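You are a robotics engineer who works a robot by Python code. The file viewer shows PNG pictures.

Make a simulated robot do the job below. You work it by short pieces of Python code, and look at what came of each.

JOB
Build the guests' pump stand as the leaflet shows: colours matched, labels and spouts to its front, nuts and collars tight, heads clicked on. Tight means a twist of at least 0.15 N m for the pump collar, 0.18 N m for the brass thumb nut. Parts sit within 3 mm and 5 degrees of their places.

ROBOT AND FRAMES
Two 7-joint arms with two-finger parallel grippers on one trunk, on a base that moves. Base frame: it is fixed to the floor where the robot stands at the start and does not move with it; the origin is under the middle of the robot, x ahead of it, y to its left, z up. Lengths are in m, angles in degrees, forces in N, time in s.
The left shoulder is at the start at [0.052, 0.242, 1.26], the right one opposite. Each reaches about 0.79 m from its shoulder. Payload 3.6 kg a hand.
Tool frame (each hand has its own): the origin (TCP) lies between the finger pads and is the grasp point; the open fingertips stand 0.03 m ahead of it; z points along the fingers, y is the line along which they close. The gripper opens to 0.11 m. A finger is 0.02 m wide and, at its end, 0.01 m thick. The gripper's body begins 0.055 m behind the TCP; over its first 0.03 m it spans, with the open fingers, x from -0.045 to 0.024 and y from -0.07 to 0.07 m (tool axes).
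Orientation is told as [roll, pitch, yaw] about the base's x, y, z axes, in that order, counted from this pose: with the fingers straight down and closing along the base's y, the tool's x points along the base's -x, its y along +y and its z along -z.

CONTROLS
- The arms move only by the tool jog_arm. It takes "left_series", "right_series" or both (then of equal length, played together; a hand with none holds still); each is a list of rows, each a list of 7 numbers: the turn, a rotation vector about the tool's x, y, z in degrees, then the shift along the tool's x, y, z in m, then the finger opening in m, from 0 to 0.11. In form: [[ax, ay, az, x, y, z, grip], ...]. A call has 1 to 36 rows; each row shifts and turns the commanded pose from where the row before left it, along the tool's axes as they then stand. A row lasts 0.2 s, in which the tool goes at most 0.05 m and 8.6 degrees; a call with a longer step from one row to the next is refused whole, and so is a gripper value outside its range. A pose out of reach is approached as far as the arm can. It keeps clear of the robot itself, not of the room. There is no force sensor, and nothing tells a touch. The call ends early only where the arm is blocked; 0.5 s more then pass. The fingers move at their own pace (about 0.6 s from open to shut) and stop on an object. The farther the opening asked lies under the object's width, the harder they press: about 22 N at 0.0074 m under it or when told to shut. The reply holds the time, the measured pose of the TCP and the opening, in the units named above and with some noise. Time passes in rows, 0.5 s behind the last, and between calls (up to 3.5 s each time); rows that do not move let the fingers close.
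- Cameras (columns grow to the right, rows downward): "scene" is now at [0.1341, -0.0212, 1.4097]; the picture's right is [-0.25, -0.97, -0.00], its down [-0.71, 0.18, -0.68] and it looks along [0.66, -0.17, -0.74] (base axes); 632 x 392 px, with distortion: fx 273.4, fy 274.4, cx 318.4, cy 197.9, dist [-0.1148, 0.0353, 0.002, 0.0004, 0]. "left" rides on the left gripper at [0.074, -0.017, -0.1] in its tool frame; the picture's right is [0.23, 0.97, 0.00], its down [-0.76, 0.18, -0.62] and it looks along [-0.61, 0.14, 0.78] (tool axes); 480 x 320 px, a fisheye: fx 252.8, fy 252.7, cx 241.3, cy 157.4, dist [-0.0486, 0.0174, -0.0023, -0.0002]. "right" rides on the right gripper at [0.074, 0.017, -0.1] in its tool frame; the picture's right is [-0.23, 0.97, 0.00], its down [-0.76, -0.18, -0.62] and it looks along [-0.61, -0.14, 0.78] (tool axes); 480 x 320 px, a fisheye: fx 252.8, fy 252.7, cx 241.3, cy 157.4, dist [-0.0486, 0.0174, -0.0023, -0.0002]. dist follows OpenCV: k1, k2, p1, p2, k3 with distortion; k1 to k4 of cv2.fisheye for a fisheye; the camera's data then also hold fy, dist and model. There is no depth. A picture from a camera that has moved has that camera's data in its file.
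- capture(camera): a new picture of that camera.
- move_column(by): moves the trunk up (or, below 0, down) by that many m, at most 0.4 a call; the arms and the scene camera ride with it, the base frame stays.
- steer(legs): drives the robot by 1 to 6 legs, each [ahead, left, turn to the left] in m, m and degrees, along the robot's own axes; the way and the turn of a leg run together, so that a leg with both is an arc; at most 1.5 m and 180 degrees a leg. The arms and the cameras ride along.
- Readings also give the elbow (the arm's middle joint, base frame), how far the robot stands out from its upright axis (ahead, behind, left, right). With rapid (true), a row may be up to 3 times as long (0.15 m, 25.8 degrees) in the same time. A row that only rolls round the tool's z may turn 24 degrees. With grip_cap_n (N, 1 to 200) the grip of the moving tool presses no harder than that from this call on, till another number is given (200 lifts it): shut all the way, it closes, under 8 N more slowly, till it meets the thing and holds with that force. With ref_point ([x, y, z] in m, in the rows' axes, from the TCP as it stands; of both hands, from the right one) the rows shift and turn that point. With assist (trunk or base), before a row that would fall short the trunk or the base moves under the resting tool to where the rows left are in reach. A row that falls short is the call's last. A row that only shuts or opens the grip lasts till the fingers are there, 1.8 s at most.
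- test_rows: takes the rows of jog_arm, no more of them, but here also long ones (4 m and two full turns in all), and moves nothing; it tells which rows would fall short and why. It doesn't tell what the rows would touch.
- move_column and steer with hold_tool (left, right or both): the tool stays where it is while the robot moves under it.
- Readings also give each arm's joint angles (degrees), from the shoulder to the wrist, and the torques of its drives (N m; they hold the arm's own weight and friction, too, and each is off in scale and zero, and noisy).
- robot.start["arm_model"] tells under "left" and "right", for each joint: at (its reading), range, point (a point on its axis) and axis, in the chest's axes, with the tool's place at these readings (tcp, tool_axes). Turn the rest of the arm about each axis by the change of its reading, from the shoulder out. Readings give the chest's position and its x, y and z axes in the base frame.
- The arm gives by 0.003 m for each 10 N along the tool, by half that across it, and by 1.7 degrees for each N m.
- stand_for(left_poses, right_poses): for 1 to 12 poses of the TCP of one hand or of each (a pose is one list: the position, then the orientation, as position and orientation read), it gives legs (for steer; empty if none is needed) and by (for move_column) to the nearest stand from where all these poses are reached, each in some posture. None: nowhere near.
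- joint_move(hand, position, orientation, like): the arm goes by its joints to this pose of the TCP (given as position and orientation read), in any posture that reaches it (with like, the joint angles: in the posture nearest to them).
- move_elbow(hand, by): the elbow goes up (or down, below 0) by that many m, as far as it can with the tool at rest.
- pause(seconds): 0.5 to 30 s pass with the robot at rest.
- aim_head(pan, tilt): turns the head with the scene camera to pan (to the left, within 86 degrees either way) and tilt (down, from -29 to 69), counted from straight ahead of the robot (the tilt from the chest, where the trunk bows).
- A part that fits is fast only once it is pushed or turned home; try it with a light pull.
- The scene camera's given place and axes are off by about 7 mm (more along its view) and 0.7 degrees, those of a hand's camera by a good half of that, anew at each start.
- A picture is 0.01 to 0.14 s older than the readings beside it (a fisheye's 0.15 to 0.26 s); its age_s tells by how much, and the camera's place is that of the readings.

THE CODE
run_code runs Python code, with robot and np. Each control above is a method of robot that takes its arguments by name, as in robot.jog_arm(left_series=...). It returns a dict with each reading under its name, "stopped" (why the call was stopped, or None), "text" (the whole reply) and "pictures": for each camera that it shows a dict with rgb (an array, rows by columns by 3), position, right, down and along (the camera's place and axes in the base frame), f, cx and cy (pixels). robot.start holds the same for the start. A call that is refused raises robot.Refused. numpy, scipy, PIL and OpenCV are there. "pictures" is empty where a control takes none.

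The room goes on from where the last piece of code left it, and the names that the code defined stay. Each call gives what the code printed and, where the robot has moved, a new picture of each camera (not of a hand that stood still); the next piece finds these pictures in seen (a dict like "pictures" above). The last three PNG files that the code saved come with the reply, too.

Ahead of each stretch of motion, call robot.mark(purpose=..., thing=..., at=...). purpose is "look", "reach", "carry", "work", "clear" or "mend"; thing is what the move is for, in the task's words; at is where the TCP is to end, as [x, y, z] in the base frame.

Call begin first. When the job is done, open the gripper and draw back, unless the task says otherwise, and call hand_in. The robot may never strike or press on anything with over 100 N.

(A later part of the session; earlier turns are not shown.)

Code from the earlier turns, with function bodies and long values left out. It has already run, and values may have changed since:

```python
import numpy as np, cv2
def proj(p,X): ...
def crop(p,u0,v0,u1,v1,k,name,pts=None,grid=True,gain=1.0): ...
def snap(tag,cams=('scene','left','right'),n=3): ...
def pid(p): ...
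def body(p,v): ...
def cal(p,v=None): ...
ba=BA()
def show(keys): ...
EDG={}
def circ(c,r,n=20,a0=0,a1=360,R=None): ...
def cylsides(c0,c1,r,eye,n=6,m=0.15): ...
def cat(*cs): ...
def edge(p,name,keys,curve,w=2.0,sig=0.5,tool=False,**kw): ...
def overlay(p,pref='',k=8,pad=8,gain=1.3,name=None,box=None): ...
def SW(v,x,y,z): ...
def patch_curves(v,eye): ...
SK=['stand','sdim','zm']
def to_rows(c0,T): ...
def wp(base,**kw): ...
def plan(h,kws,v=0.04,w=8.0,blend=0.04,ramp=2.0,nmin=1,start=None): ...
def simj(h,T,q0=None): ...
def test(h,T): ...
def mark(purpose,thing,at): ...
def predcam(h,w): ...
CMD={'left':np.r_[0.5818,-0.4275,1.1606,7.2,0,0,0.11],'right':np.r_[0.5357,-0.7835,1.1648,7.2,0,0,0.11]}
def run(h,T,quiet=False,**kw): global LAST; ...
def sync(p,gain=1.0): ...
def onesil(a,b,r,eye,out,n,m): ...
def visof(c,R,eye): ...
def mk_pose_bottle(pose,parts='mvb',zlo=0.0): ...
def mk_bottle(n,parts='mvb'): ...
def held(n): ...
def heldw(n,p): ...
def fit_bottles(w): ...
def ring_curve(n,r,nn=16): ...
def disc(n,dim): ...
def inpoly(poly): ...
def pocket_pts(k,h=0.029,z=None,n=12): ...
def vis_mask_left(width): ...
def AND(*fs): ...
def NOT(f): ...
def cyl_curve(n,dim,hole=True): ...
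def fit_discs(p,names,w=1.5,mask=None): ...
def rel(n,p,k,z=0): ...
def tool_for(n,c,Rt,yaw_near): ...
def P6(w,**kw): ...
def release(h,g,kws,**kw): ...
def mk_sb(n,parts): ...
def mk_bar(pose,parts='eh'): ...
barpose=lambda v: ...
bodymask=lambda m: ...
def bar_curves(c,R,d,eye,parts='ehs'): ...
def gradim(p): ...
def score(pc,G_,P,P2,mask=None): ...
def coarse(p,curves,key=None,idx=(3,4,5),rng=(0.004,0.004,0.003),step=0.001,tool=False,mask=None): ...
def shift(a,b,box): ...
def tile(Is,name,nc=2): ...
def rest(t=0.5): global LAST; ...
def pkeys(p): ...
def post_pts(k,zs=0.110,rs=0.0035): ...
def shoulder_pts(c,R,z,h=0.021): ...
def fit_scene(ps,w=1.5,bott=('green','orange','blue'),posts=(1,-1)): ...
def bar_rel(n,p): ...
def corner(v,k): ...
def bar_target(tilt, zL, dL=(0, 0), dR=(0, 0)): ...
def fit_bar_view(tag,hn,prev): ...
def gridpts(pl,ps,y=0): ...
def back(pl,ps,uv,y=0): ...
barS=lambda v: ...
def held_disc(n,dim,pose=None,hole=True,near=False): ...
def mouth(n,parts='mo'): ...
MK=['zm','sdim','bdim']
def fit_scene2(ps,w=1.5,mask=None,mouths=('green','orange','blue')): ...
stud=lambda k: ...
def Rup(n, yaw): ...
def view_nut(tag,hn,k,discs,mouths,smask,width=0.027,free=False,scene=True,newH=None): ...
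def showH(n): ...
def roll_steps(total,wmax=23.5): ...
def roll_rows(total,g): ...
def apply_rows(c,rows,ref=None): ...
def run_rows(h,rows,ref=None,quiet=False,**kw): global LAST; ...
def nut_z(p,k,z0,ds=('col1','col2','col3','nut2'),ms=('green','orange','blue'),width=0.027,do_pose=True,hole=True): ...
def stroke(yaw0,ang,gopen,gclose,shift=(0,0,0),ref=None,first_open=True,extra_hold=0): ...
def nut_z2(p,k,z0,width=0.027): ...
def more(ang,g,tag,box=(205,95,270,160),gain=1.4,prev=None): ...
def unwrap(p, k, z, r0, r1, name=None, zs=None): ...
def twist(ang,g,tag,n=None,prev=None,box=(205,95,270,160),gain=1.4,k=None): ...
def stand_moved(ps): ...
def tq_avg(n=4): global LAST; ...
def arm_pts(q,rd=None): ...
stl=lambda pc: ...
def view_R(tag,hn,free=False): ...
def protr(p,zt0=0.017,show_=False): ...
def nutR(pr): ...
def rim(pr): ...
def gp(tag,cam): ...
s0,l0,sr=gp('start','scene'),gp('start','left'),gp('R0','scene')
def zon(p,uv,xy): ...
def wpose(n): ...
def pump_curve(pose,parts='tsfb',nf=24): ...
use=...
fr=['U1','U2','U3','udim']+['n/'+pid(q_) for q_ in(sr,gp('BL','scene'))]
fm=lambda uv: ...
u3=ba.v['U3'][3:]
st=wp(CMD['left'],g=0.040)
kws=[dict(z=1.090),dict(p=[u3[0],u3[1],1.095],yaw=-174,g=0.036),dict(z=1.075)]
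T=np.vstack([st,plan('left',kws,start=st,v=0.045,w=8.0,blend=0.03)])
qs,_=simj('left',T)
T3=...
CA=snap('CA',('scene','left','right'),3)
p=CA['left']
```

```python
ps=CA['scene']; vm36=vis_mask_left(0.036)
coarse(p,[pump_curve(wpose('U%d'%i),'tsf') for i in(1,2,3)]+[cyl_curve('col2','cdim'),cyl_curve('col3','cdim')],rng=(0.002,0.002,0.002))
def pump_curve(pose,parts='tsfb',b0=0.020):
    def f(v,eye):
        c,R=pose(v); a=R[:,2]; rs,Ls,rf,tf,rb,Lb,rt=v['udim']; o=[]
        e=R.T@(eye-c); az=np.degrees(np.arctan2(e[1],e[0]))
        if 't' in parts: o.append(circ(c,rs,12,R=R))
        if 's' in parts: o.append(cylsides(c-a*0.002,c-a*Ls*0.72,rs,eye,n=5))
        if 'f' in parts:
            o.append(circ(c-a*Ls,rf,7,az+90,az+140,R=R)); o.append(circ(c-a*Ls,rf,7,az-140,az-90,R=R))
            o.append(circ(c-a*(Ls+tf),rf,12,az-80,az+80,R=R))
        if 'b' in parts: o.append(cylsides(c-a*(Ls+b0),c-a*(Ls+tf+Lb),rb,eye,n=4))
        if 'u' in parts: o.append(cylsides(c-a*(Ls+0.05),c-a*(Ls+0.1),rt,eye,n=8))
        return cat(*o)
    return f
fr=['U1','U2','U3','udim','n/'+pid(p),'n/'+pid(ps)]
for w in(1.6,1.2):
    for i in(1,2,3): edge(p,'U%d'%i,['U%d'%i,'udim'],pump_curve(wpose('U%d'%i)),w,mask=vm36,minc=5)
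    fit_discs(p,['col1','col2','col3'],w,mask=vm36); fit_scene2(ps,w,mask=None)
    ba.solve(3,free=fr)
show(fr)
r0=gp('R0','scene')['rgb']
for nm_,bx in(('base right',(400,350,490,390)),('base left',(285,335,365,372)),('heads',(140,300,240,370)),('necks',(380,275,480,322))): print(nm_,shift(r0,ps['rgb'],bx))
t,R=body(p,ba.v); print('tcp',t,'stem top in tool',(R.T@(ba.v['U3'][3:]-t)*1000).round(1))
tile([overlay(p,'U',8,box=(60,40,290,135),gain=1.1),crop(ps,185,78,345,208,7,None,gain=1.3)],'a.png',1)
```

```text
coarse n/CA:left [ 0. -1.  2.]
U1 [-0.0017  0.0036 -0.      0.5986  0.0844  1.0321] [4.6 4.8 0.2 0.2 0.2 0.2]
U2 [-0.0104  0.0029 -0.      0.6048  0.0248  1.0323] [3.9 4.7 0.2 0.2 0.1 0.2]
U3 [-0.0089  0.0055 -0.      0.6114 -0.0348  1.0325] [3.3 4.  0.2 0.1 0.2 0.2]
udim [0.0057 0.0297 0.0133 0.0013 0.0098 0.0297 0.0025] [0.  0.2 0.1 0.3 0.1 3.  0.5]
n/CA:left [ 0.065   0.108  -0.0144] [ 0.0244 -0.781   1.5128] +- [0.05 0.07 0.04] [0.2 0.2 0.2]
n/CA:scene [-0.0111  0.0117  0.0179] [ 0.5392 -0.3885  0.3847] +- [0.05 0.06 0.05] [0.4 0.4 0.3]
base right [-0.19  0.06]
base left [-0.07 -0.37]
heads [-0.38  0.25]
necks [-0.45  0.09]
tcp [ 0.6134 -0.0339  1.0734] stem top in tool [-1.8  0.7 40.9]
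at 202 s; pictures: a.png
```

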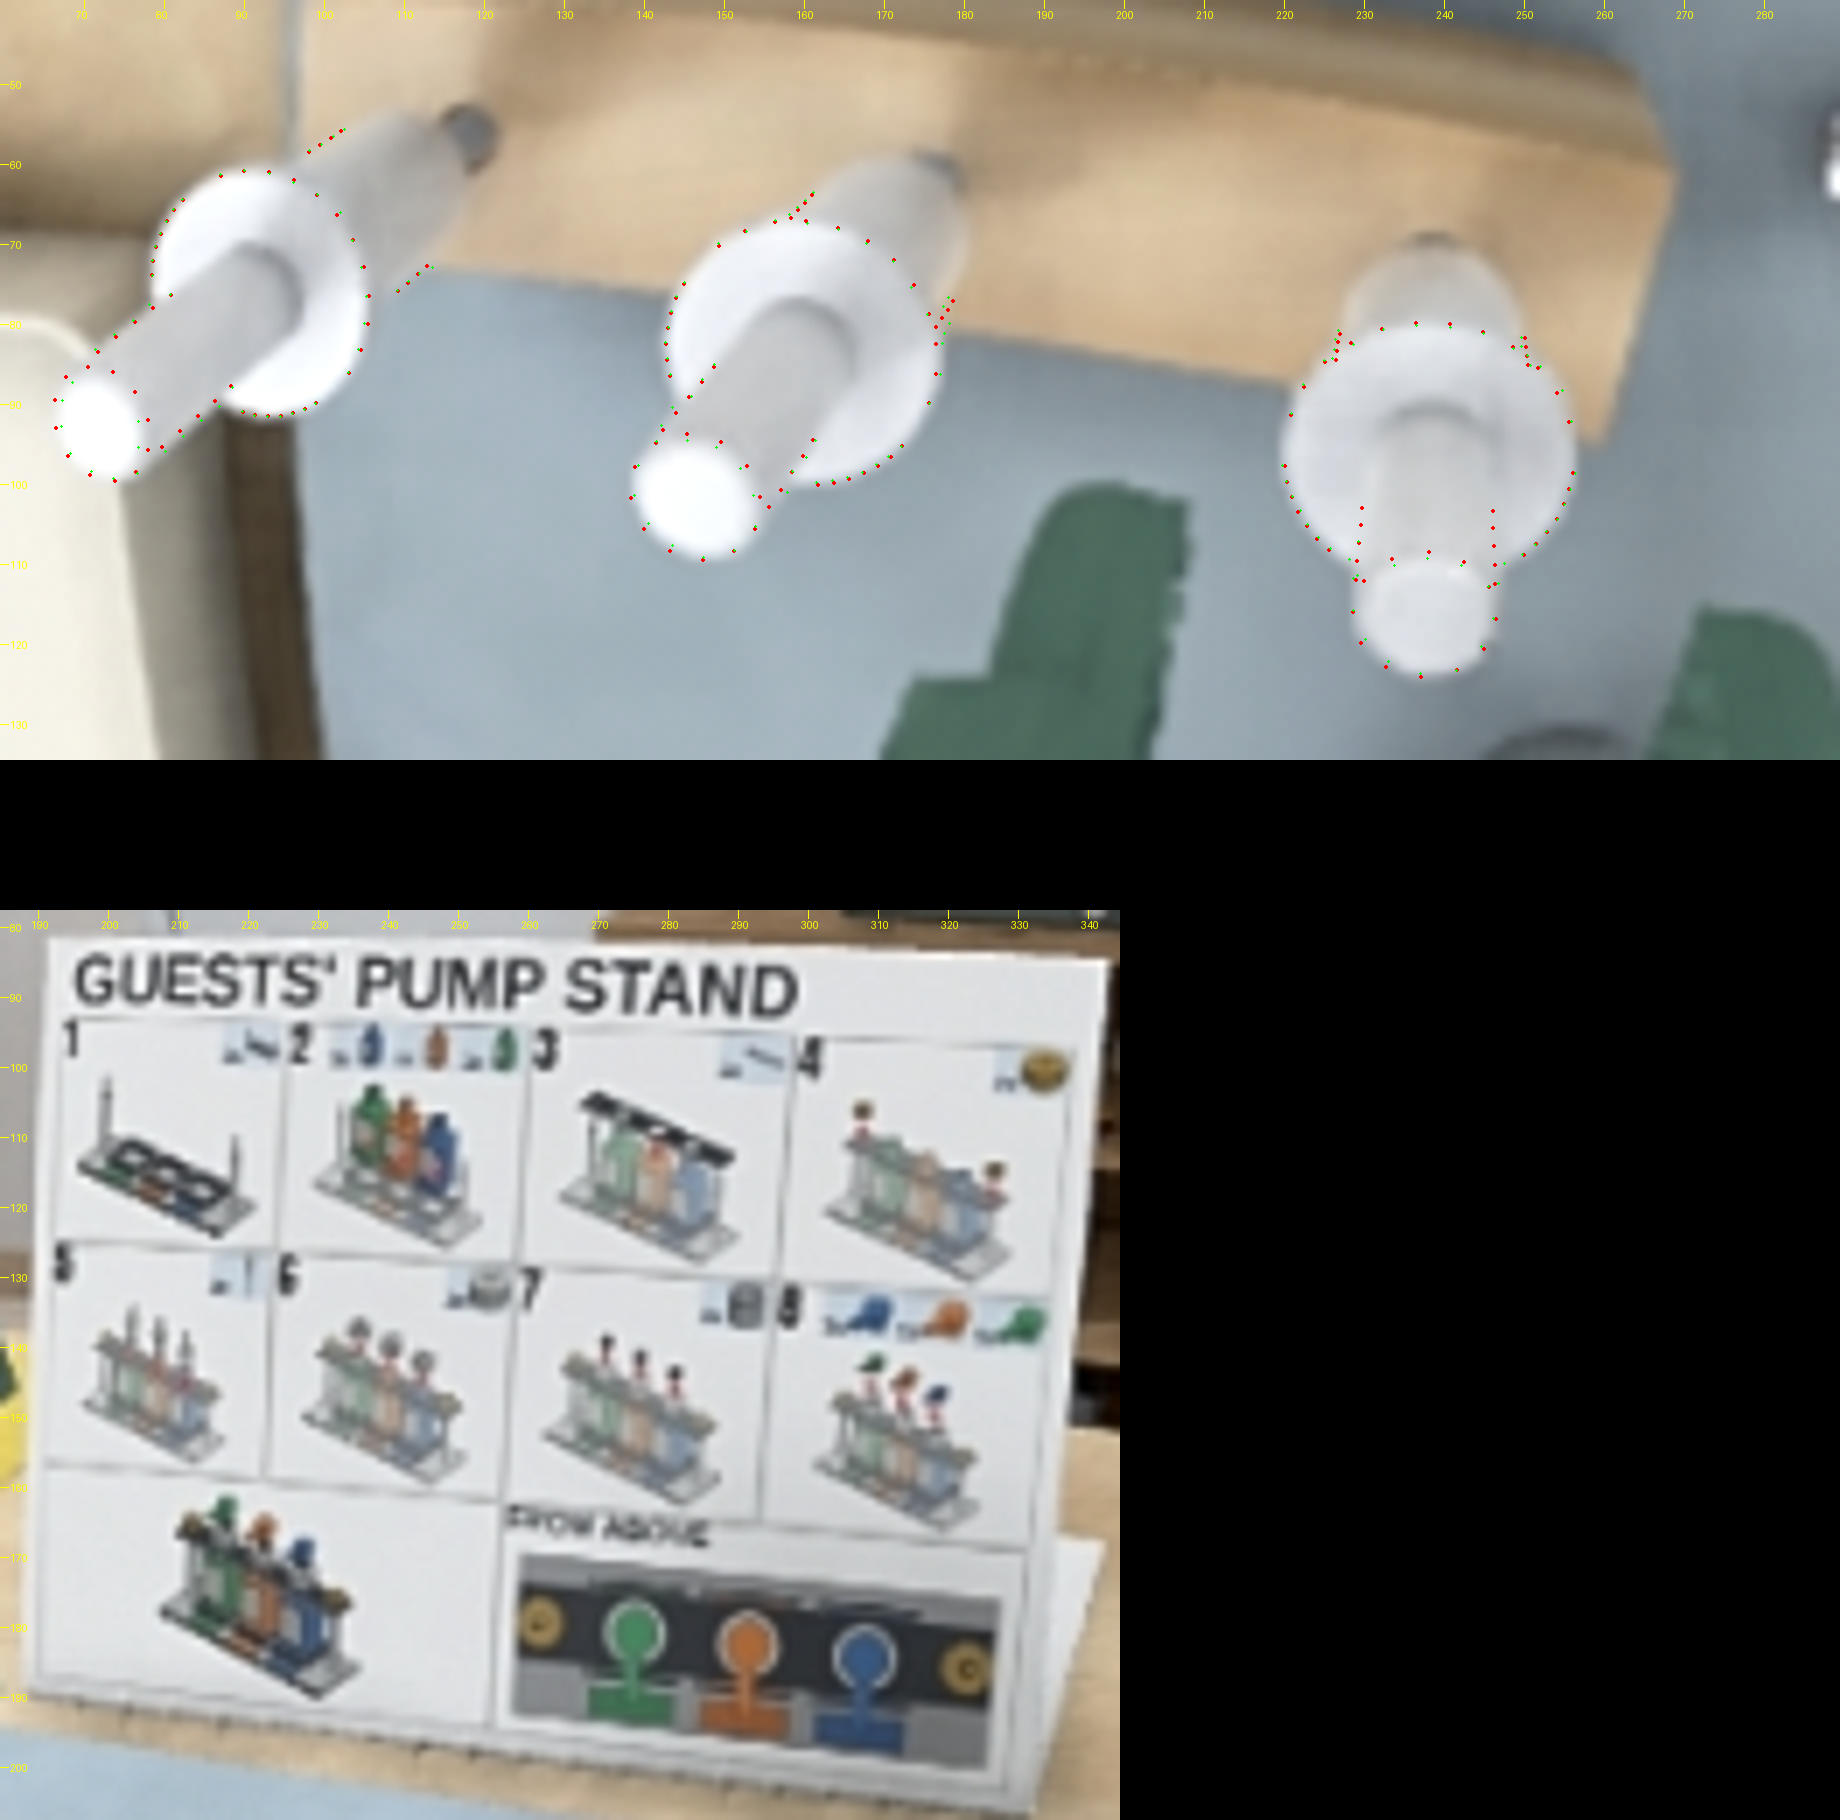

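```python
sync(p)
def axis_at(n,z):
    c,R=wpose(n)(ba.v); a=R[:,2]; return c+a*(z-c[2])/a[2]
g3=axis_at('U3',1.018)
T=plan('left',[dict(p=[g3[0],g3[1],1.055],yaw=-174,pitch=0,roll=0),dict(z=1.037,g=0.030)],v=0.016,blend=0.008)
T=np.vstack([T,wp(T[-1],g=0.003)])
print(len(T)); run('left',T); rest()
CB=snap('CB',('scene','left'),2)
tile([crop(CB['left'],170,40,310,190,6,None,gain=1.2),crop(CB['scene'],140,160,210,240,11,None,gain=1.3)],'a.png')
```

```text
sync mm [ 2.   0.7 -1.6] deg(y,p,r) [-0.35 -0.39  0.07]
6
t203.3 left cmd [ 0.6113 -0.035   1.037 ] [-174.    0.    0.] err mm [-0.9  0.6 -0.6] deg [ 0.  -0.4  0.2] w 0.011 stop None
    q [101.5, 65.8, -82.9, 98.2, 134.3, -122.3, -106.1] tq [11.82, -3.29, 5.28, -0.43, 0.12, 0.03, 0.26] chest z 1.1739 elb [0.3384, 0.0616, 1.1794]
t203.8 left cmd [ 0.6113 -0.035   1.037 ] [-174.    0.    0.] err mm [-0.9  0.6 -0.5] deg [ 0.  -0.4  0.2] w 0.011 stop None
    q [101.6, 65.8, -82.9, 98.2, 134.3, -122.3, -106.1] tq [11.61, -3.35, 5.32, -0.51, 0.03, 0.06, 0.27] chest z 1.1739 elb [0.3384, 0.0616, 1.1794]
at 204 s; pictures: scene, left, a.png
```

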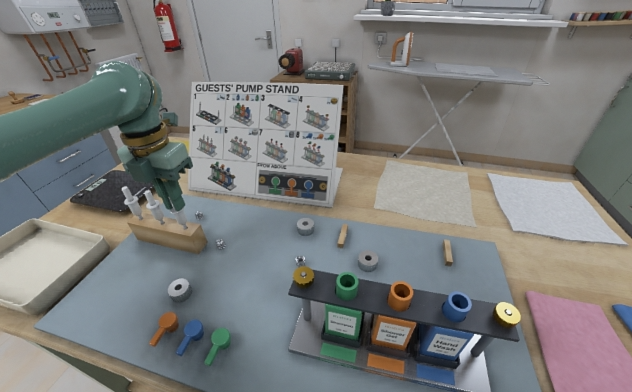

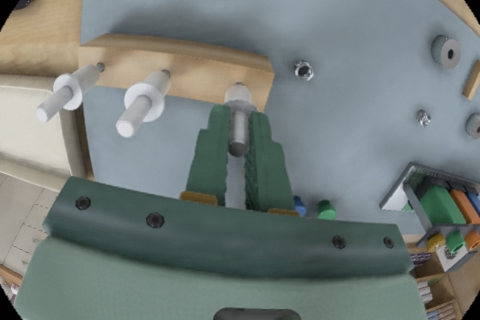

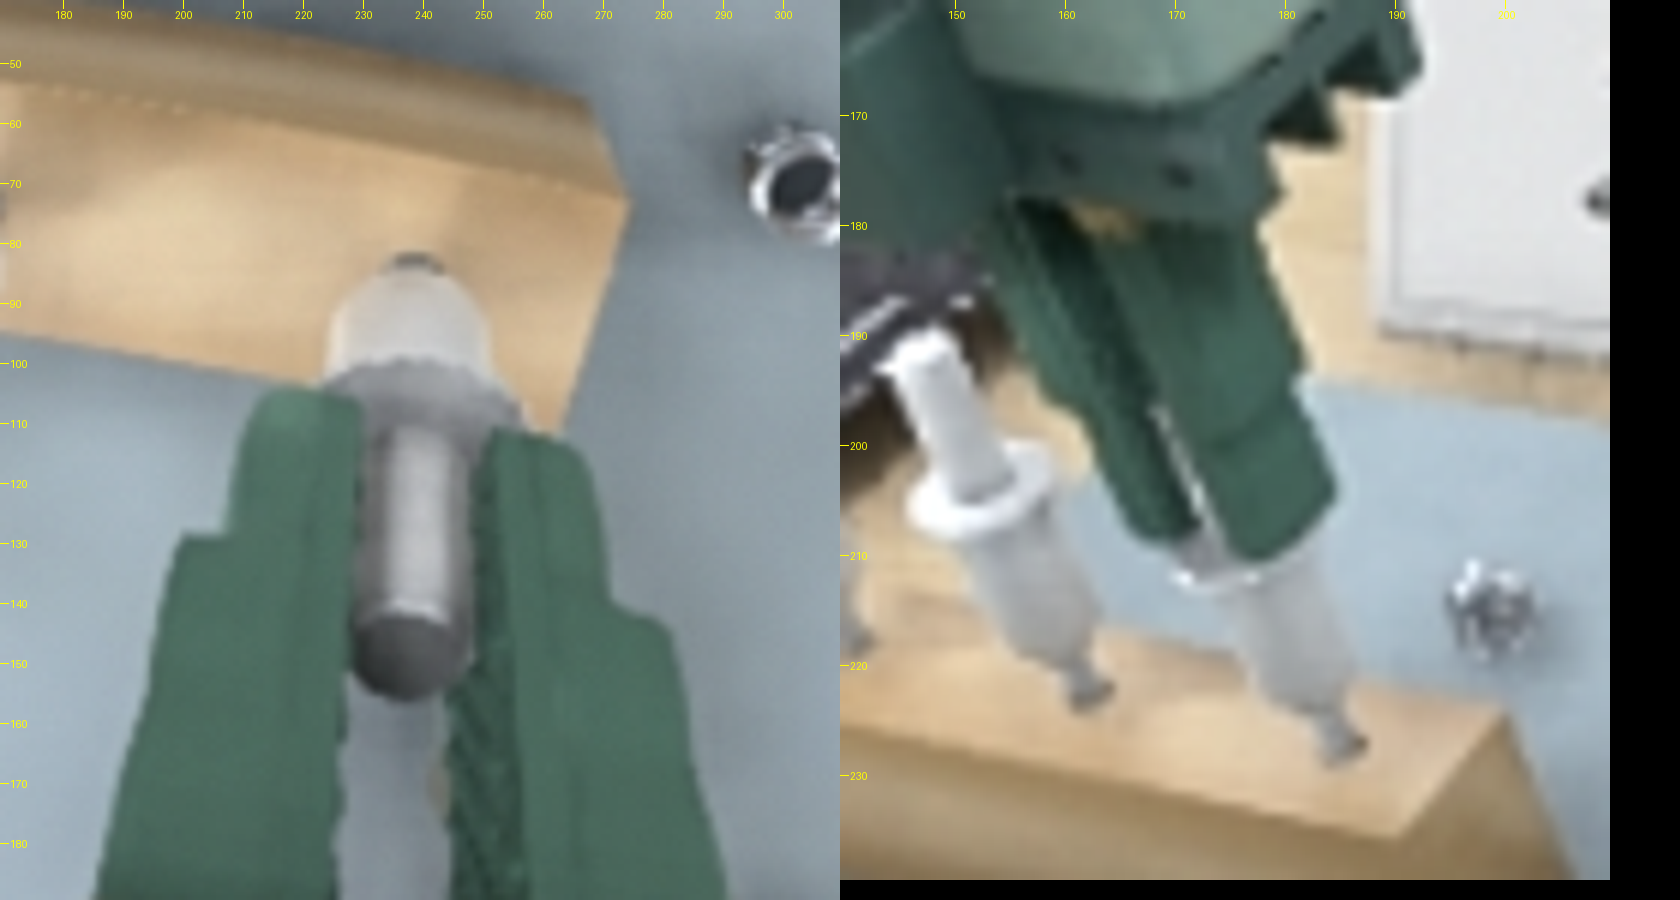

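```python
NB=ba.v['Nblue']; NO=ba.v['Norange']; NG=ba.v['Ngreen']
kws=[dict(z=1.125),dict(p=[0.598,-0.17,1.192]),dict(p=[NB[0],NB[1],1.192])]
T=plan('left',kws,v=0.04,w=8,blend=0.02,ramp=3)
print(len(T),test('left',T)); print(T[:7,:3].round(4))
mark('carry','first pump',[NB[0],NB[1],1.066])
run('left',T); rest()
CC=snap('CC',('scene','left','right'),3)
tile([crop(CC['left'],170,0,310,170,6,None,gain=1.2),crop(CC['scene'],420,190,560,340,6,None,gain=1.3),crop(CC['right'],390,30,480,170,6,None,gain=1.3)],'a.png',3)
```

```text
18 every row is in reach
[[ 0.6113 -0.035   1.0437]
 [ 0.6113 -0.035   1.0636]
 [ 0.6113 -0.035   1.097 ]
 [ 0.6099 -0.0492  1.1318]
 [ 0.6064 -0.0848  1.1497]
 [ 0.6029 -0.1205  1.1674]
 [ 0.5994 -0.1562  1.185 ]]
t208.4 left cmd [ 0.5628 -0.5331  1.192 ] [-174.    0.    0.] err mm [1.6 2.2 0.5] deg [ 0.  -0.4  0.2] w 0.011 stop None
    q [135.5, -5.7, -91.3, 77.8, 163.2, -113.5, -59.6] tq [11.76, 2.23, 3.73, -3.75, 0.06, 0.01, 0.24] chest z 1.1738 elb [0.4751, -0.2553, 1.3526]
t208.9 left cmd [ 0.5628 -0.5331  1.192 ] [-174.    0.    0.] err mm [1.6 2.3 0.5] deg [ 0.  -0.4  0.2] w 0.011 stop None
    q [135.4, -5.7, -91.3, 77.8, 163.3, -113.5, -59.6] tq [11.91, 1.47, 3.53, -3.94, 0.06, 0.04, 0.24] chest z 1.1738 elb [0.4751, -0.2553, 1.3526]
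at 209 s; pictures: scene, left, a.png
```

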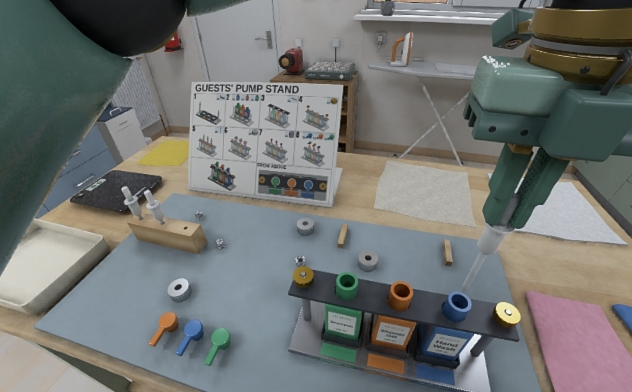

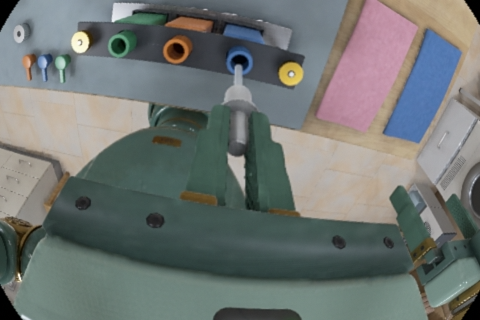

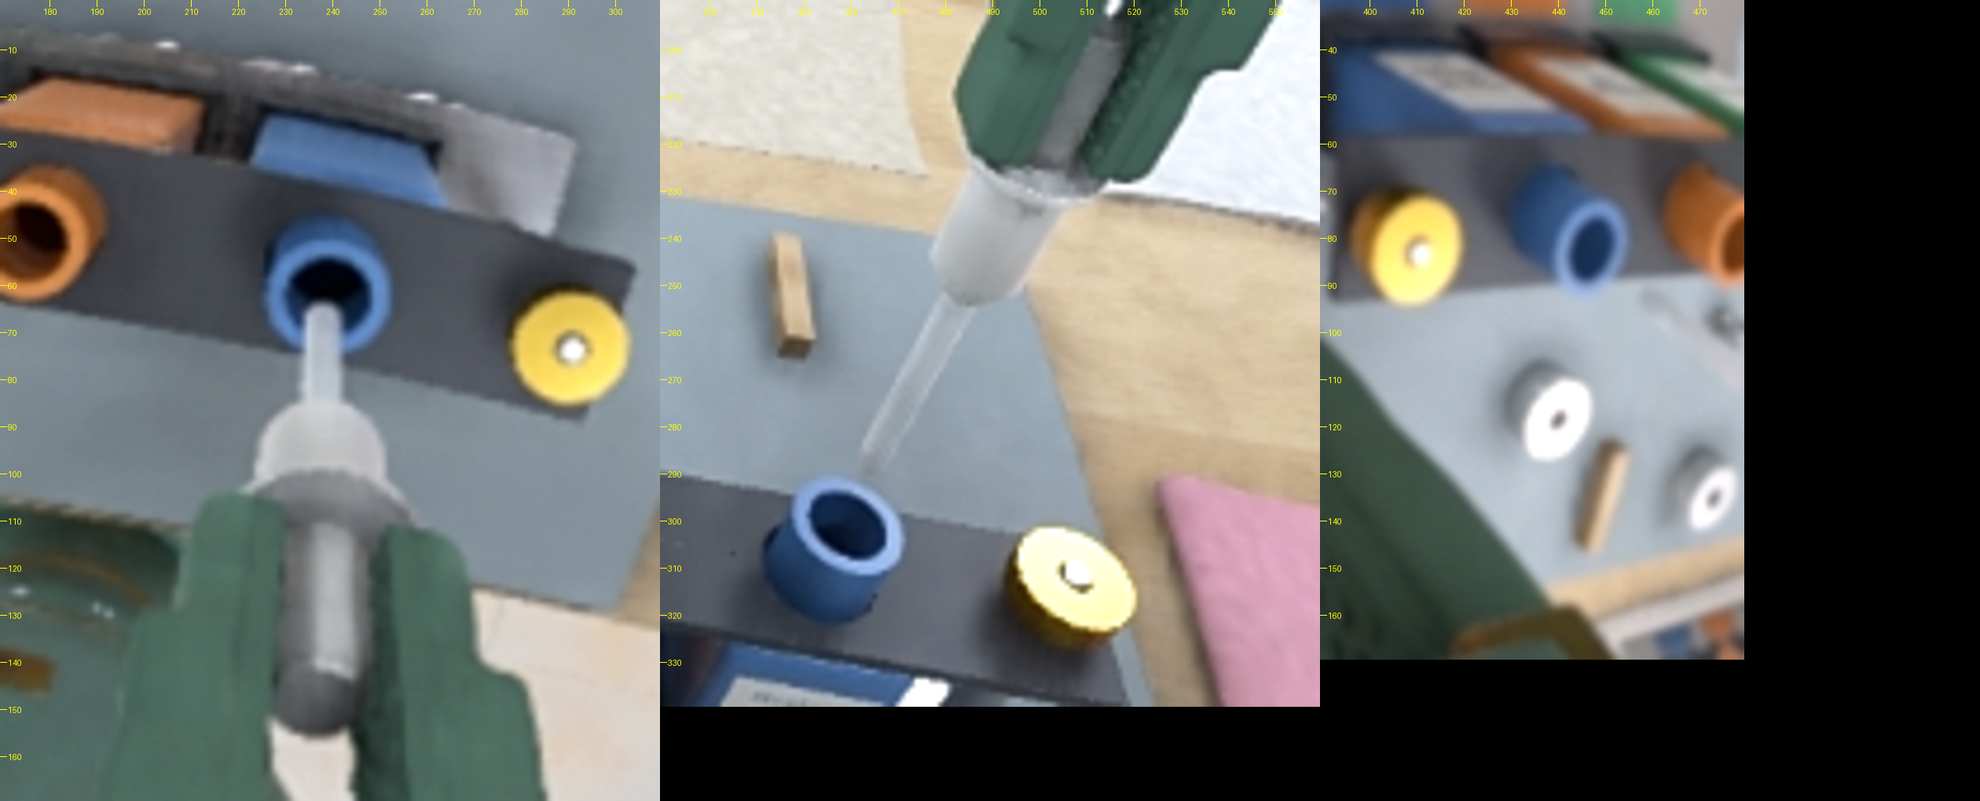

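```python
def occl(pc,segs,margin=1.5):
    # mask: True where not hidden by capsules (a,b,r)
    def m(uv):
        uv=np.atleast_2d(uv); ok=np.ones(len(uv),bool)
        for a,b,r in segs:
            P_=np.linspace(a,b,40); c=proj(pc,P_); d=np.linalg.norm(P_-pc['position'],axis=1)
            side=np.cross(P_-pc['position'],b-a); side/=np.linalg.norm(side,axis=1)[:,None]
            rp=np.linalg.norm(proj(pc,P_+side*r)-c,axis=1)
            ok&=(np.linalg.norm(uv[:,None]-c[None],axis=2)-rp[None]).min(1)>margin
        return ok
    return m
def pump_segs(c,R):
    a=R[:,2]; rs,Ls,rf,tf,rb,Lb,rt=ba.v['udim']
    return [(c,c-a*Ls,rs),(c-a*Ls,c-a*(Ls+tf),rf),(c-a*Ls,c-a*(Ls+0.033),rb),(c-a*Ls,c-a*0.136,0.003)]
for k_,nm_ in((1,'NL'),(-1,'NR')): ba.add(nm_,np.r_[SW(ba.v,0,k_*0.1297,0)[:2],1.0224],np.array([0.001,0.001,0.001]),reset=True)
nutc=lambda n:(lambda v,eye:circ(v[n],0.0141,24))
def inview(p):
    H_,W_=p['rgb'].shape[:2]
    if p['cam']=='scene': return lambda uv:(uv[:,0]>2)&(uv[:,0]<W_-3)&(uv[:,1]>2)&(uv[:,1]<H_-3)
    return lambda uv:((uv[:,0]-240)**2+(uv[:,1]-158)**2<258**2)&(uv[:,0]<477)&(uv[:,0]>2)&(uv[:,1]>2)&(uv[:,1]<H_-3)
def top_terms(p,w,mask,ms=('green','orange','blue'),nuts=('NL','NR'),bar=True):
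    mk_=AND(inview(p),mask) if mask is not None else inview(p)
    for m in ms: edge(p,'m'+m,['N'+m]+MK,mouth(m),w,mask=mk_)
    for n in nuts: edge(p,'n'+n,[n],nutc(n),w,mask=mk_)
    if bar:
        pc=cal(p); segs=[(np.r_[ba.v['N'+m],1.0],np.r_[ba.v['N'+m],1.03],0.014) for m in('green','orange','blue')]+[(ba.v[n]-[0,0,0.008],ba.v[n],0.014) for n in('NL','NR')]
        edge(p,'bar',['barS','pdim'],mk_bar(barS,'e'),w,mask=AND(mk_,occl(pc,segs)))
p,ps,pr=CC['left'],CC['scene'],CC['right']
for q_ in(p,ps,pr): pkeys(q_)
hn='H/u3'; ba.add(hn,[0,0,0,0,0,0.0045],np.r_[np.radians([1,2,0.01]),0.002,0.0007,0.002],reset=True)
print(held(hn)(ba.v))
vm11=vis_mask_left(0.011)
coarse(p,[mouth(m) for m in('green','orange','blue')]+[nutc('NL'),nutc('NR')],rng=(0.002,0.002,0.002))
c,R=heldw(hn,p)(ba.v); print(c,R.round(3))
tile([crop(q_,*bx,6,None,gain=1.2,pts=proj(cal(q_),pump_curve(heldw(hn,p),'tsfbu')(ba.v,cal(q_)['position'])[0])) for q_,bx in((p,(170,0,310,170)),(ps,(420,190,560,340)),(pr,(390,30,480,170)))],'a.png',3)
for q_,uv in((ps,(463.3,289.7)),(p,(237.8,63.2)),(pr,(458,92))):
    ss=np.arange(0.1,0.16,0.0005); d=np.linalg.norm(proj(cal(q_),c-ss[:,None]*R[:,2])-uv,axis=1); print(q_['cam'],ss[d.argmin()],d.min())
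```

```text
(array([0.    , 0.    , 0.0045]), array([[-1.,  0.,  0.],
       [ 0.,  1.,  0.],
       [ 0.,  0., -1.]]))
coarse n/CC:left [ 0. -1.  0.]
[ 0.5645 -0.5314  1.1885] [[-0.994  0.108 -0.006]
 [-0.108 -0.994 -0.002]
 [-0.006 -0.002  1.   ]]
scene 0.14050000000000004 0.4448427633864825
left 0.14750000000000005 0.2529553223064194
right 0.13850000000000004 0.5222319863869979
at 209 s; pictures: a.png
```

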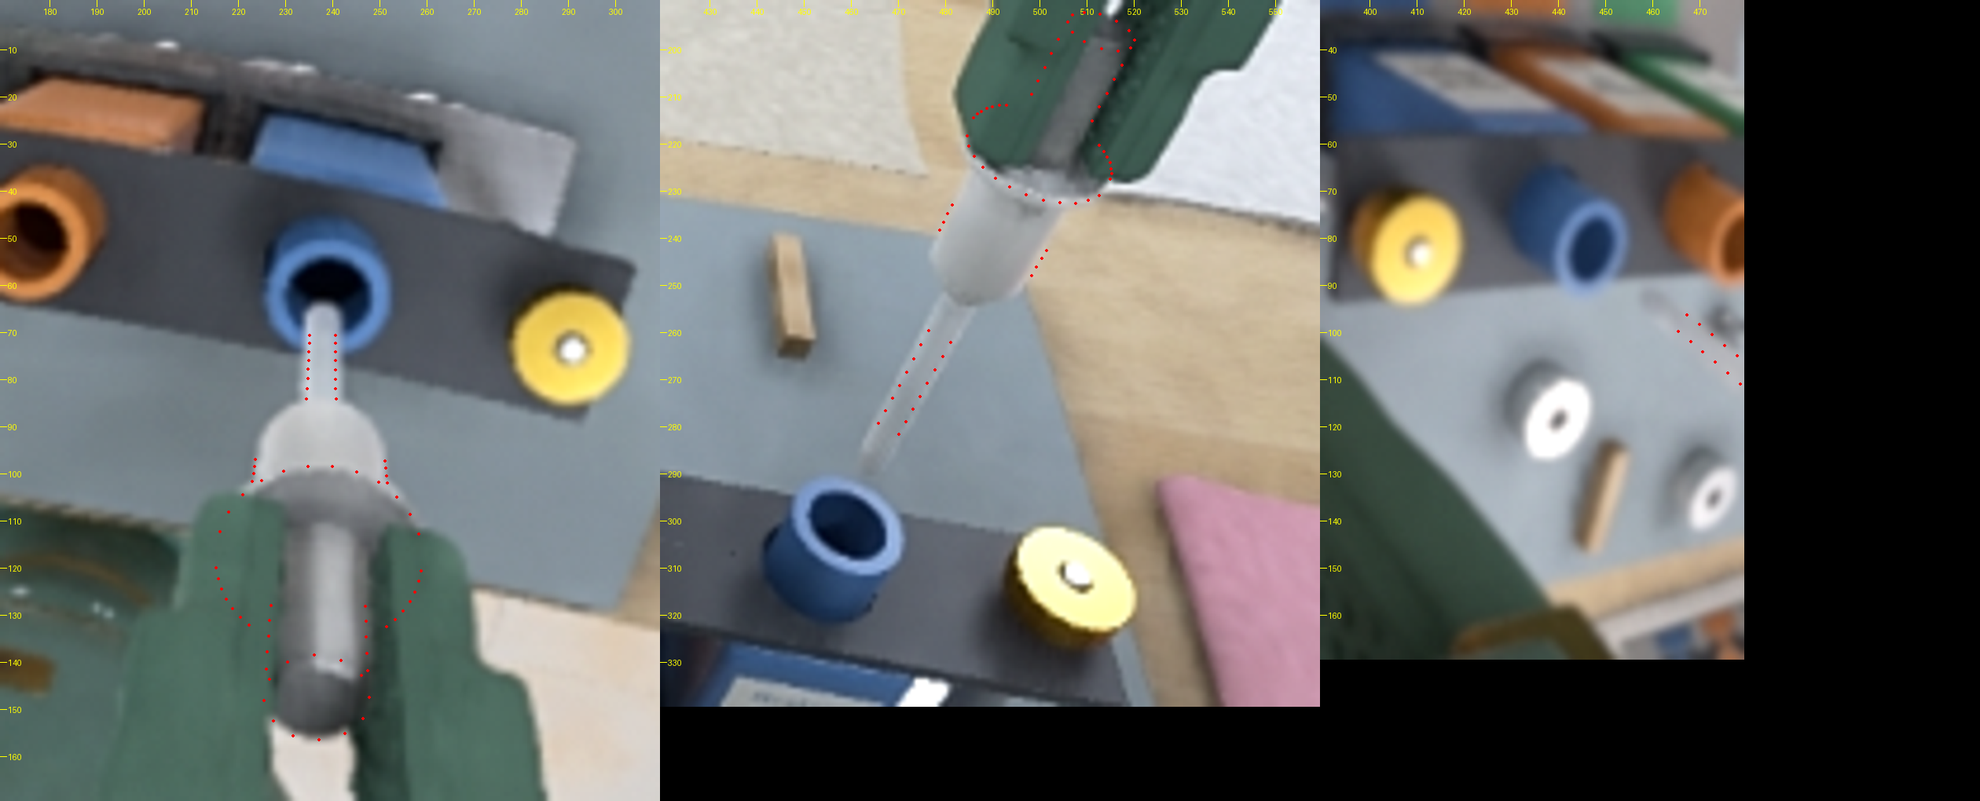

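```python
ba.v['udim'][6]=0.003; ba.add('ulen',[0.138],np.array([0.002]),reset=True)
def hp_curve(pose,kind):
    def f(v,eye):
        c,R=pose(v); a=R[:,2]; rs,Ls,rf,tf,rb,Lb,rt=v['udim']; L=v['ulen'][0]; o=[]
        e=R.T@(eye-c); az=np.degrees(np.arctan2(e[1],e[0]))
        if 'T' in kind: o.append(circ(c,0.0055,8,az+125,az+235,R=R))
        if 'F' in kind: o.append(circ(c-a*(Ls+tf),rf,10,az-45,az+45,R=R))
        if 'B' in kind: o.append(cylsides(c-a*(Ls+0.026),c-a*(Ls+0.031),rb,eye,n=3))
        if 'b' in kind: o.append(cylsides(c-a*(Ls+0.012),c-a*(Ls+0.031),rb,eye,n=5))
        if 'U' in kind: o.append(cylsides(c-a*0.098,c-a*(L-0.002),rt,eye,n=8))
        if 'u' in kind: o.append(cylsides(c-a*0.082,c-a*(L-0.002),rt,eye,n=10))
        if 'e' in kind: o.append(circ(c-a*L,rt,4,az-40,az+40,R=R))
        return cat(*o)
    return f
def fit_pump_view(X,hn,kl='TFBUe',ks='Fbue',kr='ue',free=(),hfree=True):
    p,ps,pr=X['left'],X['scene'],X.get('right')
    for q_ in(p,ps,pr):
        if q_ is not None: pkeys(q_)
    fr=['n/'+pid(q_) for q_ in(p,ps,pr) if q_ is not None]+([hn] if hfree else [])+list(free)
    for w in(1.6,1.2):
        c,R=heldw(hn,p)(ba.v); sg=pump_segs(c,R)
        edge(p,'hp',[hn,'udim','ulen'],hp_curve(held(hn),kl),w,tool=True,minc=5)
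        top_terms(p,w,AND(vm11,occl(cal(p),sg)))
        edge(ps,'hp',[hn,'udim','ulen']+pkeys(p),hp_curve(heldw(hn,p),ks),w,minc=5)
        t,Rt=body(p,ba.v); hs=[(t+Rt@[0,0,0.025],t+Rt@[0,0,-0.06],0.024),(t+Rt@[0,0,-0.11],t+Rt@[0,0,-0.2],0.075)]
        top_terms(ps,w,occl(cal(ps),sg+hs)); edge(ps,'patch',SK+['patch'],patch_curves,w,chroma=True,mask=inview(ps))
        if pr is not None:
            if kr: edge(pr,'hp',[hn,'udim','ulen']+pkeys(p),hp_curve(heldw(hn,p),kr),w,minc=5,mask=inview(pr))
            top_terms(pr,w,AND(occl(cal(pr),sg+hs),inpoly([(340,5),(478,5),(478,100),(340,100)])),ms=('blue',),nuts=('NR',)); edge(pr,'patch',SK+['patch'],patch_curves,w,mask=inview(pr),chroma=True)
        ba.solve(3,free=fr)
    show(fr[:3 if pr is not None else 2]+list(free)); showH(hn)
def pump_rel(hn,p,N_):
    c,R=heldw(hn,p)(ba.v); a=R[:,2]
    for nm_,s_ in(('tip',0.138),('body end',0.068),('flange',0.031)): print(nm_,((c-a*s_-np.r_[N_,1.030])*1000).round(2))
    print('tilt deg',np.degrees(a[:2]).round(2))
fit_pump_view(CC,hn,free=('udim','ulen','Ngreen','Norange','Nblue','NL','NR','barS'))
pump_rel(hn,p,ba.v['Nblue'])
tile([overlay(p,'',6,box=(90,0,310,170),gain=1.2),overlay(ps,'',6,box=(420,190,560,340),gain=1.2),overlay(pr,'',6,box=(380,10,480,130),gain=1.2)],'a.png',2)
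```

```text
n/CC:left [-0.0872 -0.0642  0.0542] [ 0.2317 -0.7122  0.5977] +- [0.07 0.08 0.05] [0.3 0.2 0.3]
n/CC:scene [ 0.0181 -0.0764  0.0021] [-0.1383 -0.5663 -0.2935] +- [0.06 0.06 0.07] [0.5 0.5 0.6]
n/CC:right [-0.0067  0.0551  0.0747] [-0.3789 -0.119   0.7635] +- [0.07 0.08 0.07] [0.4 0.4 0.5]
udim [0.0057 0.0297 0.0133 0.0013 0.0097 0.0298 0.0036] [0.  0.2 0.1 0.3 0.1 3.  0.1]
ulen [0.1372] [0.6]
Ngreen [ 0.5483 -0.3938] [0. 0.]
Norange [ 0.5563 -0.4628] [0. 0.]
Nblue [ 0.563  -0.5331] [0.1 0.1]
NL [ 0.5425 -0.3341  1.0226] [0.3 0.5 0.8]
NR [ 0.5694 -0.5926  1.023 ] [0.2 0.2 0.3]
barS [ 0.5558 -0.4624  1.0066 -0.001   0.0101  0.0981] [0.  0.1 0.  0.5 2.3 0.3]
H/u3 deg [ 0.13 -0.69  0.  ] mm [ 0.39 -0.    3.91]
tip [ 1.47  1.66 21.71]
body end [ 1.79  1.84 91.71]
flange [  1.95   1.94 128.71]
tilt deg [0.26 0.15]
at 209 s; pictures: a.png
```

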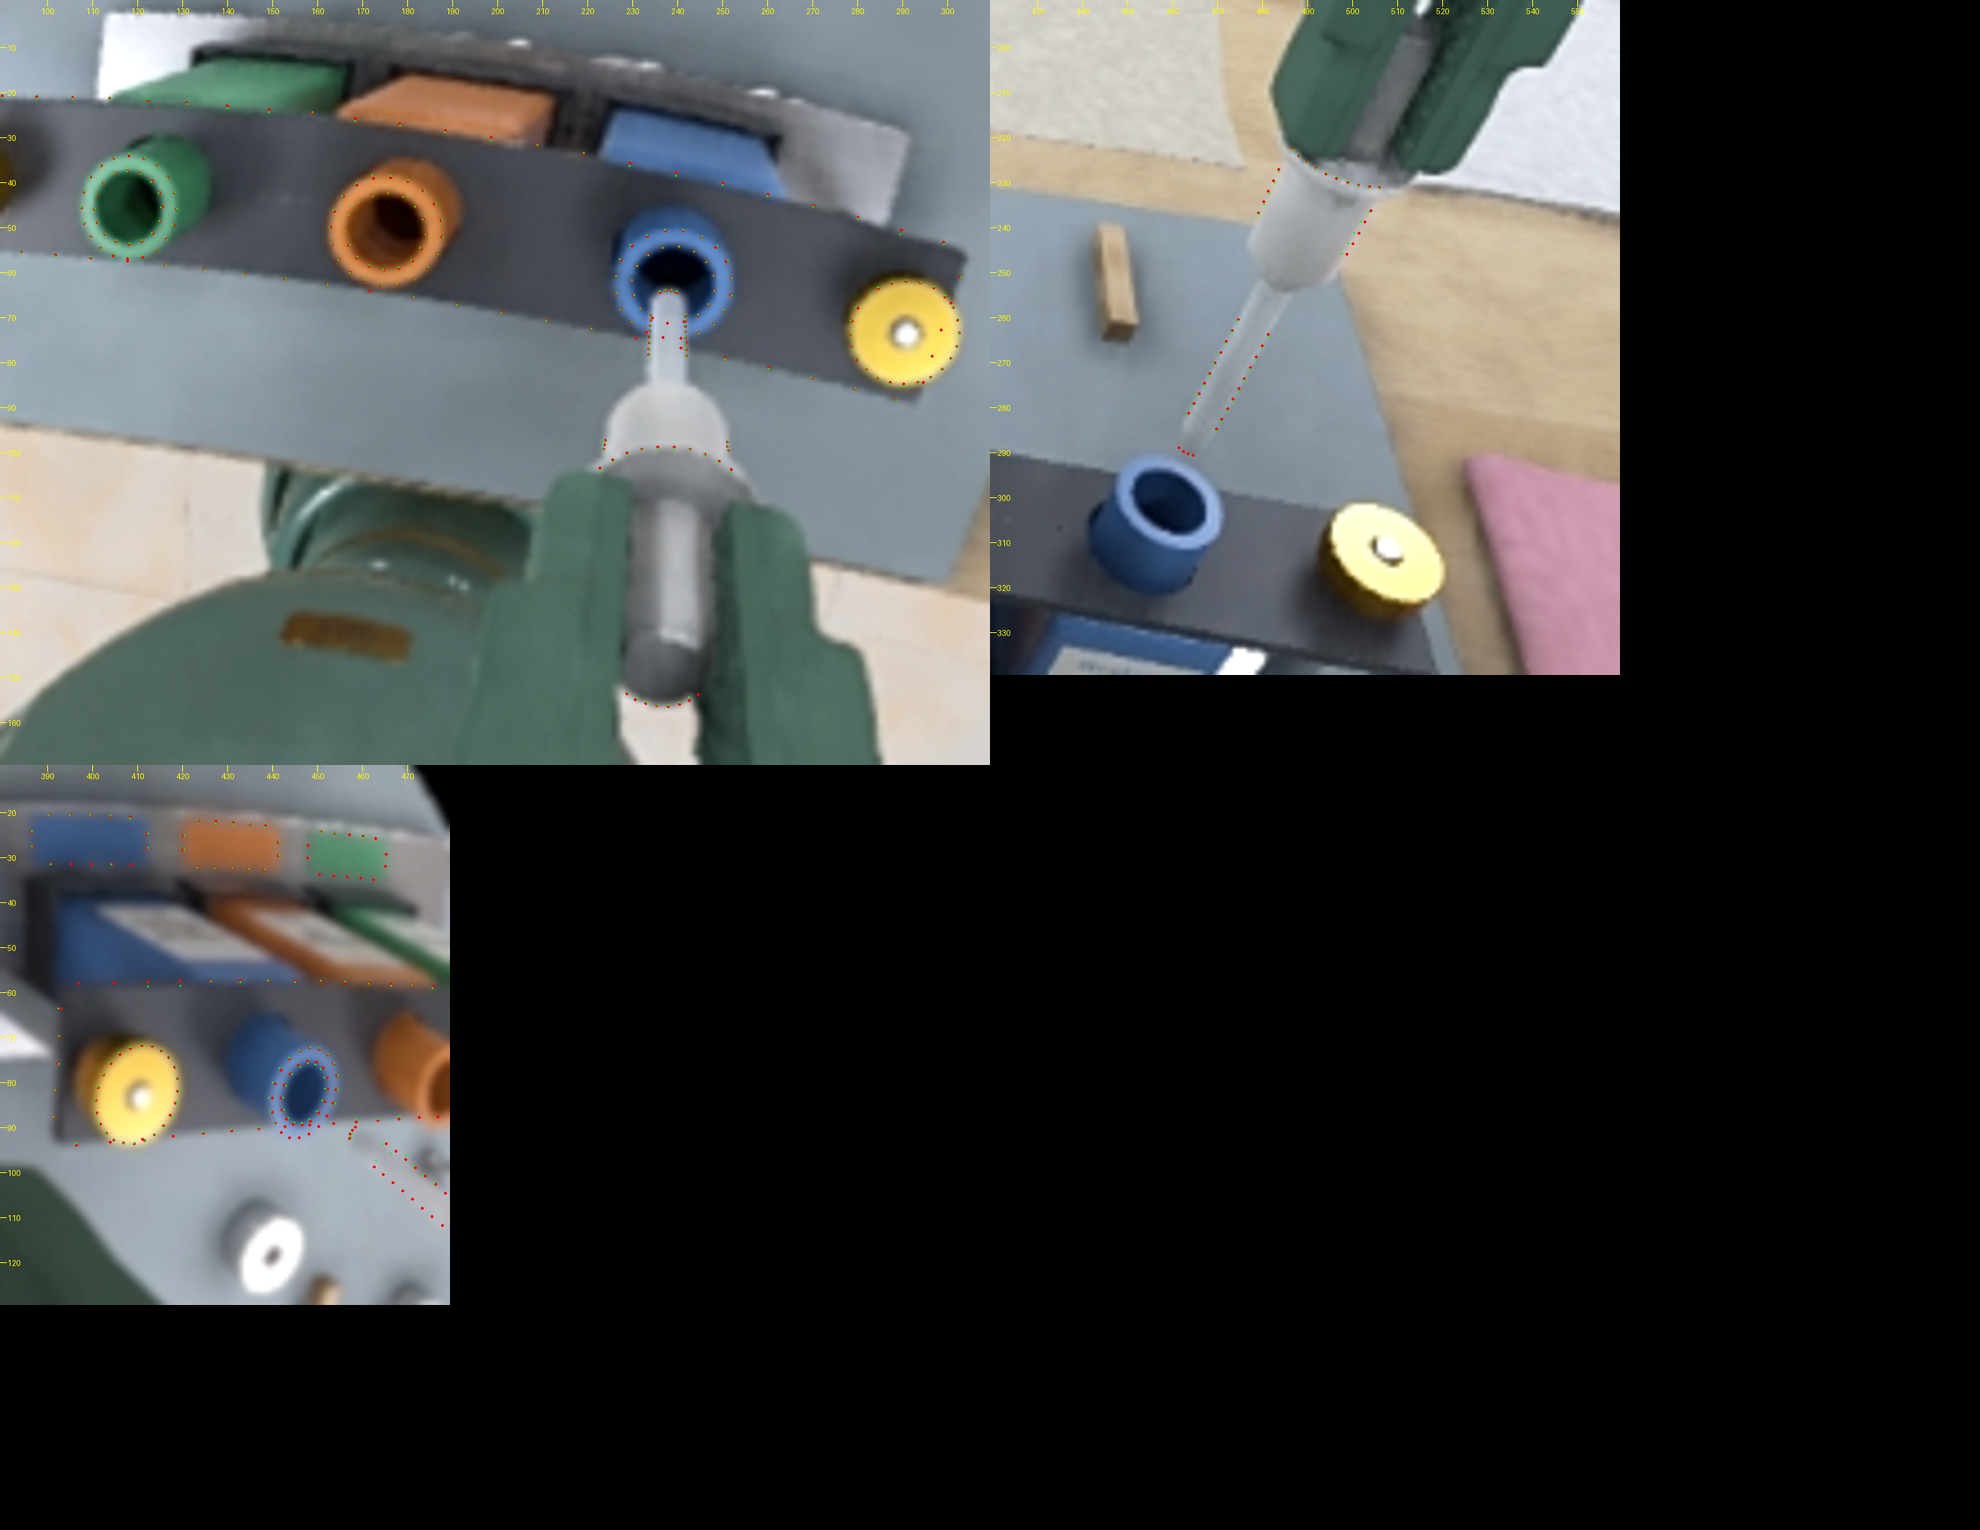

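```python
MS=('2green','2orange','2blue')
for m in MS: ba.add('N'+m,ba.v['N'+m[1:]].copy(),np.array([0.0006,0.0006]),reset=True)
for q_ in(p,ps,pr):
    for m in('green','orange','blue'):
        try: ba.drop(pid(q_)+'/m'+m)
        except Exception as e: pass
print([k for k in (ba.terms if hasattr(ba,'terms') else ba.T) if 'CC' in k] if (hasattr(ba,'terms') or hasattr(ba,'T')) else vars(ba).keys())
```

```text
[]
at 209 s; pictures: none, as the robot has not moved
```

```python
print({k:type(v) for k,v in vars(ba).items()})
for k,v in vars(ba).items():
    if isinstance(v,dict): print(k,list(v.keys())[-22:])
print(list(EDG.keys())[-22:])
```

```text
{'v': <class 'dict'>, 'p0': <class 'dict'>, 'sg': <class 'dict'>, 'terms': <class 'list'>, 'sd': <class 'dict'>}
v ['n/BE:left', 'n/BE:right', 'n/BK:scene', 'n/BK:right', 'n/BL:scene', 'n/BL:right', 'udim', 'U1', 'U2', 'U3', 'n/CA:left', 'n/CA:scene', 'NL', 'NR', 'n/CC:left', 'n/CC:scene', 'n/CC:right', 'H/u3', 'ulen', 'N2green', 'N2orange', 'N2blue']
p0 ['n/BE:left', 'n/BE:right', 'n/BK:scene', 'n/BK:right', 'n/BL:scene', 'n/BL:right', 'udim', 'U1', 'U2', 'U3', 'n/CA:left', 'n/CA:scene', 'NL', 'NR', 'n/CC:left', 'n/CC:scene', 'n/CC:right', 'H/u3', 'ulen', 'N2green', 'N2orange', 'N2blue']
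sg ['n/BE:left', 'n/BE:right', 'n/BK:scene', 'n/BK:right', 'n/BL:scene', 'n/BL:right', 'udim', 'U1', 'U2', 'U3', 'n/CA:left', 'n/CA:scene', 'NL', 'NR', 'n/CC:left', 'n/CC:scene', 'n/CC:right', 'H/u3', 'ulen', 'N2green', 'N2orange', 'N2blue']
sd ['barS', 'Ngreen', 'Norange', 'Nblue', 'udim', 'NL', 'NR', 'n/CC:left', 'n/CC:scene', 'n/CC:right', 'H/u3', 'ulen']
['CA:left/dcol2', 'CA:left/dcol3', 'CA:scene/spatch', 'CA:scene/spost', 'CA:scene/bar', 'CA:scene/mgreen', 'CA:scene/morange', 'CA:scene/mblue', 'CC:left/hp', 'CC:left/mgreen', 'CC:left/morange', 'CC:left/mblue', 'CC:left/nNL', 'CC:left/nNR', 'CC:left/bar', 'CC:scene/hp', 'CC:scene/patch', 'CC:right/hp', 'CC:right/mblue', 'CC:right/nNR', 'CC:right/bar', 'CC:right/patch']
at 209 s; pictures: none, as the robot has not moved
```

```python
print([t_[0] for t_ in ba.terms if 'CC' in t_[0]])
for k in [k for k in EDG if k.startswith('CC:') and '/m' in k]: EDG.pop(k); ba.drop(k)
print([t_[0] for t_ in ba.terms if 'CC' in t_[0]])
def top_terms(p,w,mask,ms=MS,nuts=('NL','NR'),bar=True):
    mk_=AND(inview(p),mask) if mask is not None else inview(p)
    for m in ms: edge(p,'m'+m,['N'+m]+MK,mouth(m),w,mask=mk_)
    for n in nuts: edge(p,'n'+n,[n],nutc(n),w,mask=mk_)
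    if bar:
        pc=cal(p); segs=[(np.r_[ba.v['N'+m],1.0],np.r_[ba.v['N'+m],1.03],0.014) for m in MS]+[(ba.v[n]-[0,0,0.008],ba.v[n],0.014) for n in('NL','NR')]+list(EXTRA)
        edge(p,'bar',['barS','pdim'],mk_bar(barS,'e'),w,mask=AND(mk_,occl(pc,segs)))
EXTRA=[]; OPEN=list(MS)
def fit_pump_view(X,hn,kl='TFBUe',ks='Fbue',kr='ue',free=(),hfree=True):
    p,ps,pr=X['left'],X['scene'],X.get('right')
    for q_ in(p,ps,pr):
        if q_ is not None: pkeys(q_)
    fr=['n/'+pid(q_) for q_ in(p,ps,pr) if q_ is not None]+([hn] if hfree else [])+list(free)
    for w in(1.6,1.2):
        c,R=heldw(hn,p)(ba.v); sg=pump_segs(c,R)+list(EXTRA)
        edge(p,'hp',[hn,'udim','ulen'],hp_curve(held(hn),kl),w,tool=True,minc=5)
        top_terms(p,w,AND(vm11,occl(cal(p),sg)),ms=OPEN)
        edge(ps,'hp',[hn,'udim','ulen']+pkeys(p),hp_curve(heldw(hn,p),ks),w,minc=5)
        t,Rt=body(p,ba.v); hs=[(t+Rt@[0,0,0.022],t+Rt@[0,0,-0.06],0.022)]
        top_terms(ps,w,occl(cal(ps),sg+hs),ms=OPEN); edge(ps,'patch',SK+['patch'],patch_curves,w,chroma=True,mask=inview(ps))
        if pr is not None:
            if kr: edge(pr,'hp',[hn,'udim','ulen']+pkeys(p),hp_curve(heldw(hn,p),kr),w,minc=5,mask=inview(pr))
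            top_terms(pr,w,AND(occl(cal(pr),sg+hs),inpoly([(340,5),(478,5),(478,100),(340,100)])),ms=[m for m in OPEN if m=='2blue'],nuts=('NR',)); edge(pr,'patch',SK+['patch'],patch_curves,w,mask=inview(pr),chroma=True)
        ba.solve(3,free=fr)
    show(fr[:3 if pr is not None else 2]+list(free)); showH(hn)
fit_pump_view(CC,hn,free=('udim','ulen','N2green','N2orange','N2blue','NL','NR'))
pump_rel(hn,p,ba.v['N2blue'])
tile([overlay(p,'',6,box=(60,0,310,170),gain=1.2),overlay(ps,'',6,box=(280,190,560,392),gain=1.2)],'a.png',1)
```

```text
['CC:left/hp', 'CC:left/mgreen', 'CC:left/morange', 'CC:left/mblue', 'CC:left/nNL', 'CC:left/nNR', 'CC:left/bar', 'CC:scene/hp', 'CC:scene/patch', 'CC:right/hp', 'CC:right/mblue', 'CC:right/nNR', 'CC:right/bar', 'CC:right/patch']
Traceback (most recent call last):
  File "code125", line 2, in <module>
    for k in [k for k in EDG if k.startswith('CC:') and '/m' in k]: EDG.pop(k); ba.drop(k)
                                                                                ~~~~~~~^^^
TypeError: 'str' object is not callable
at 209 s; pictures: none, as the robot has not moved
```

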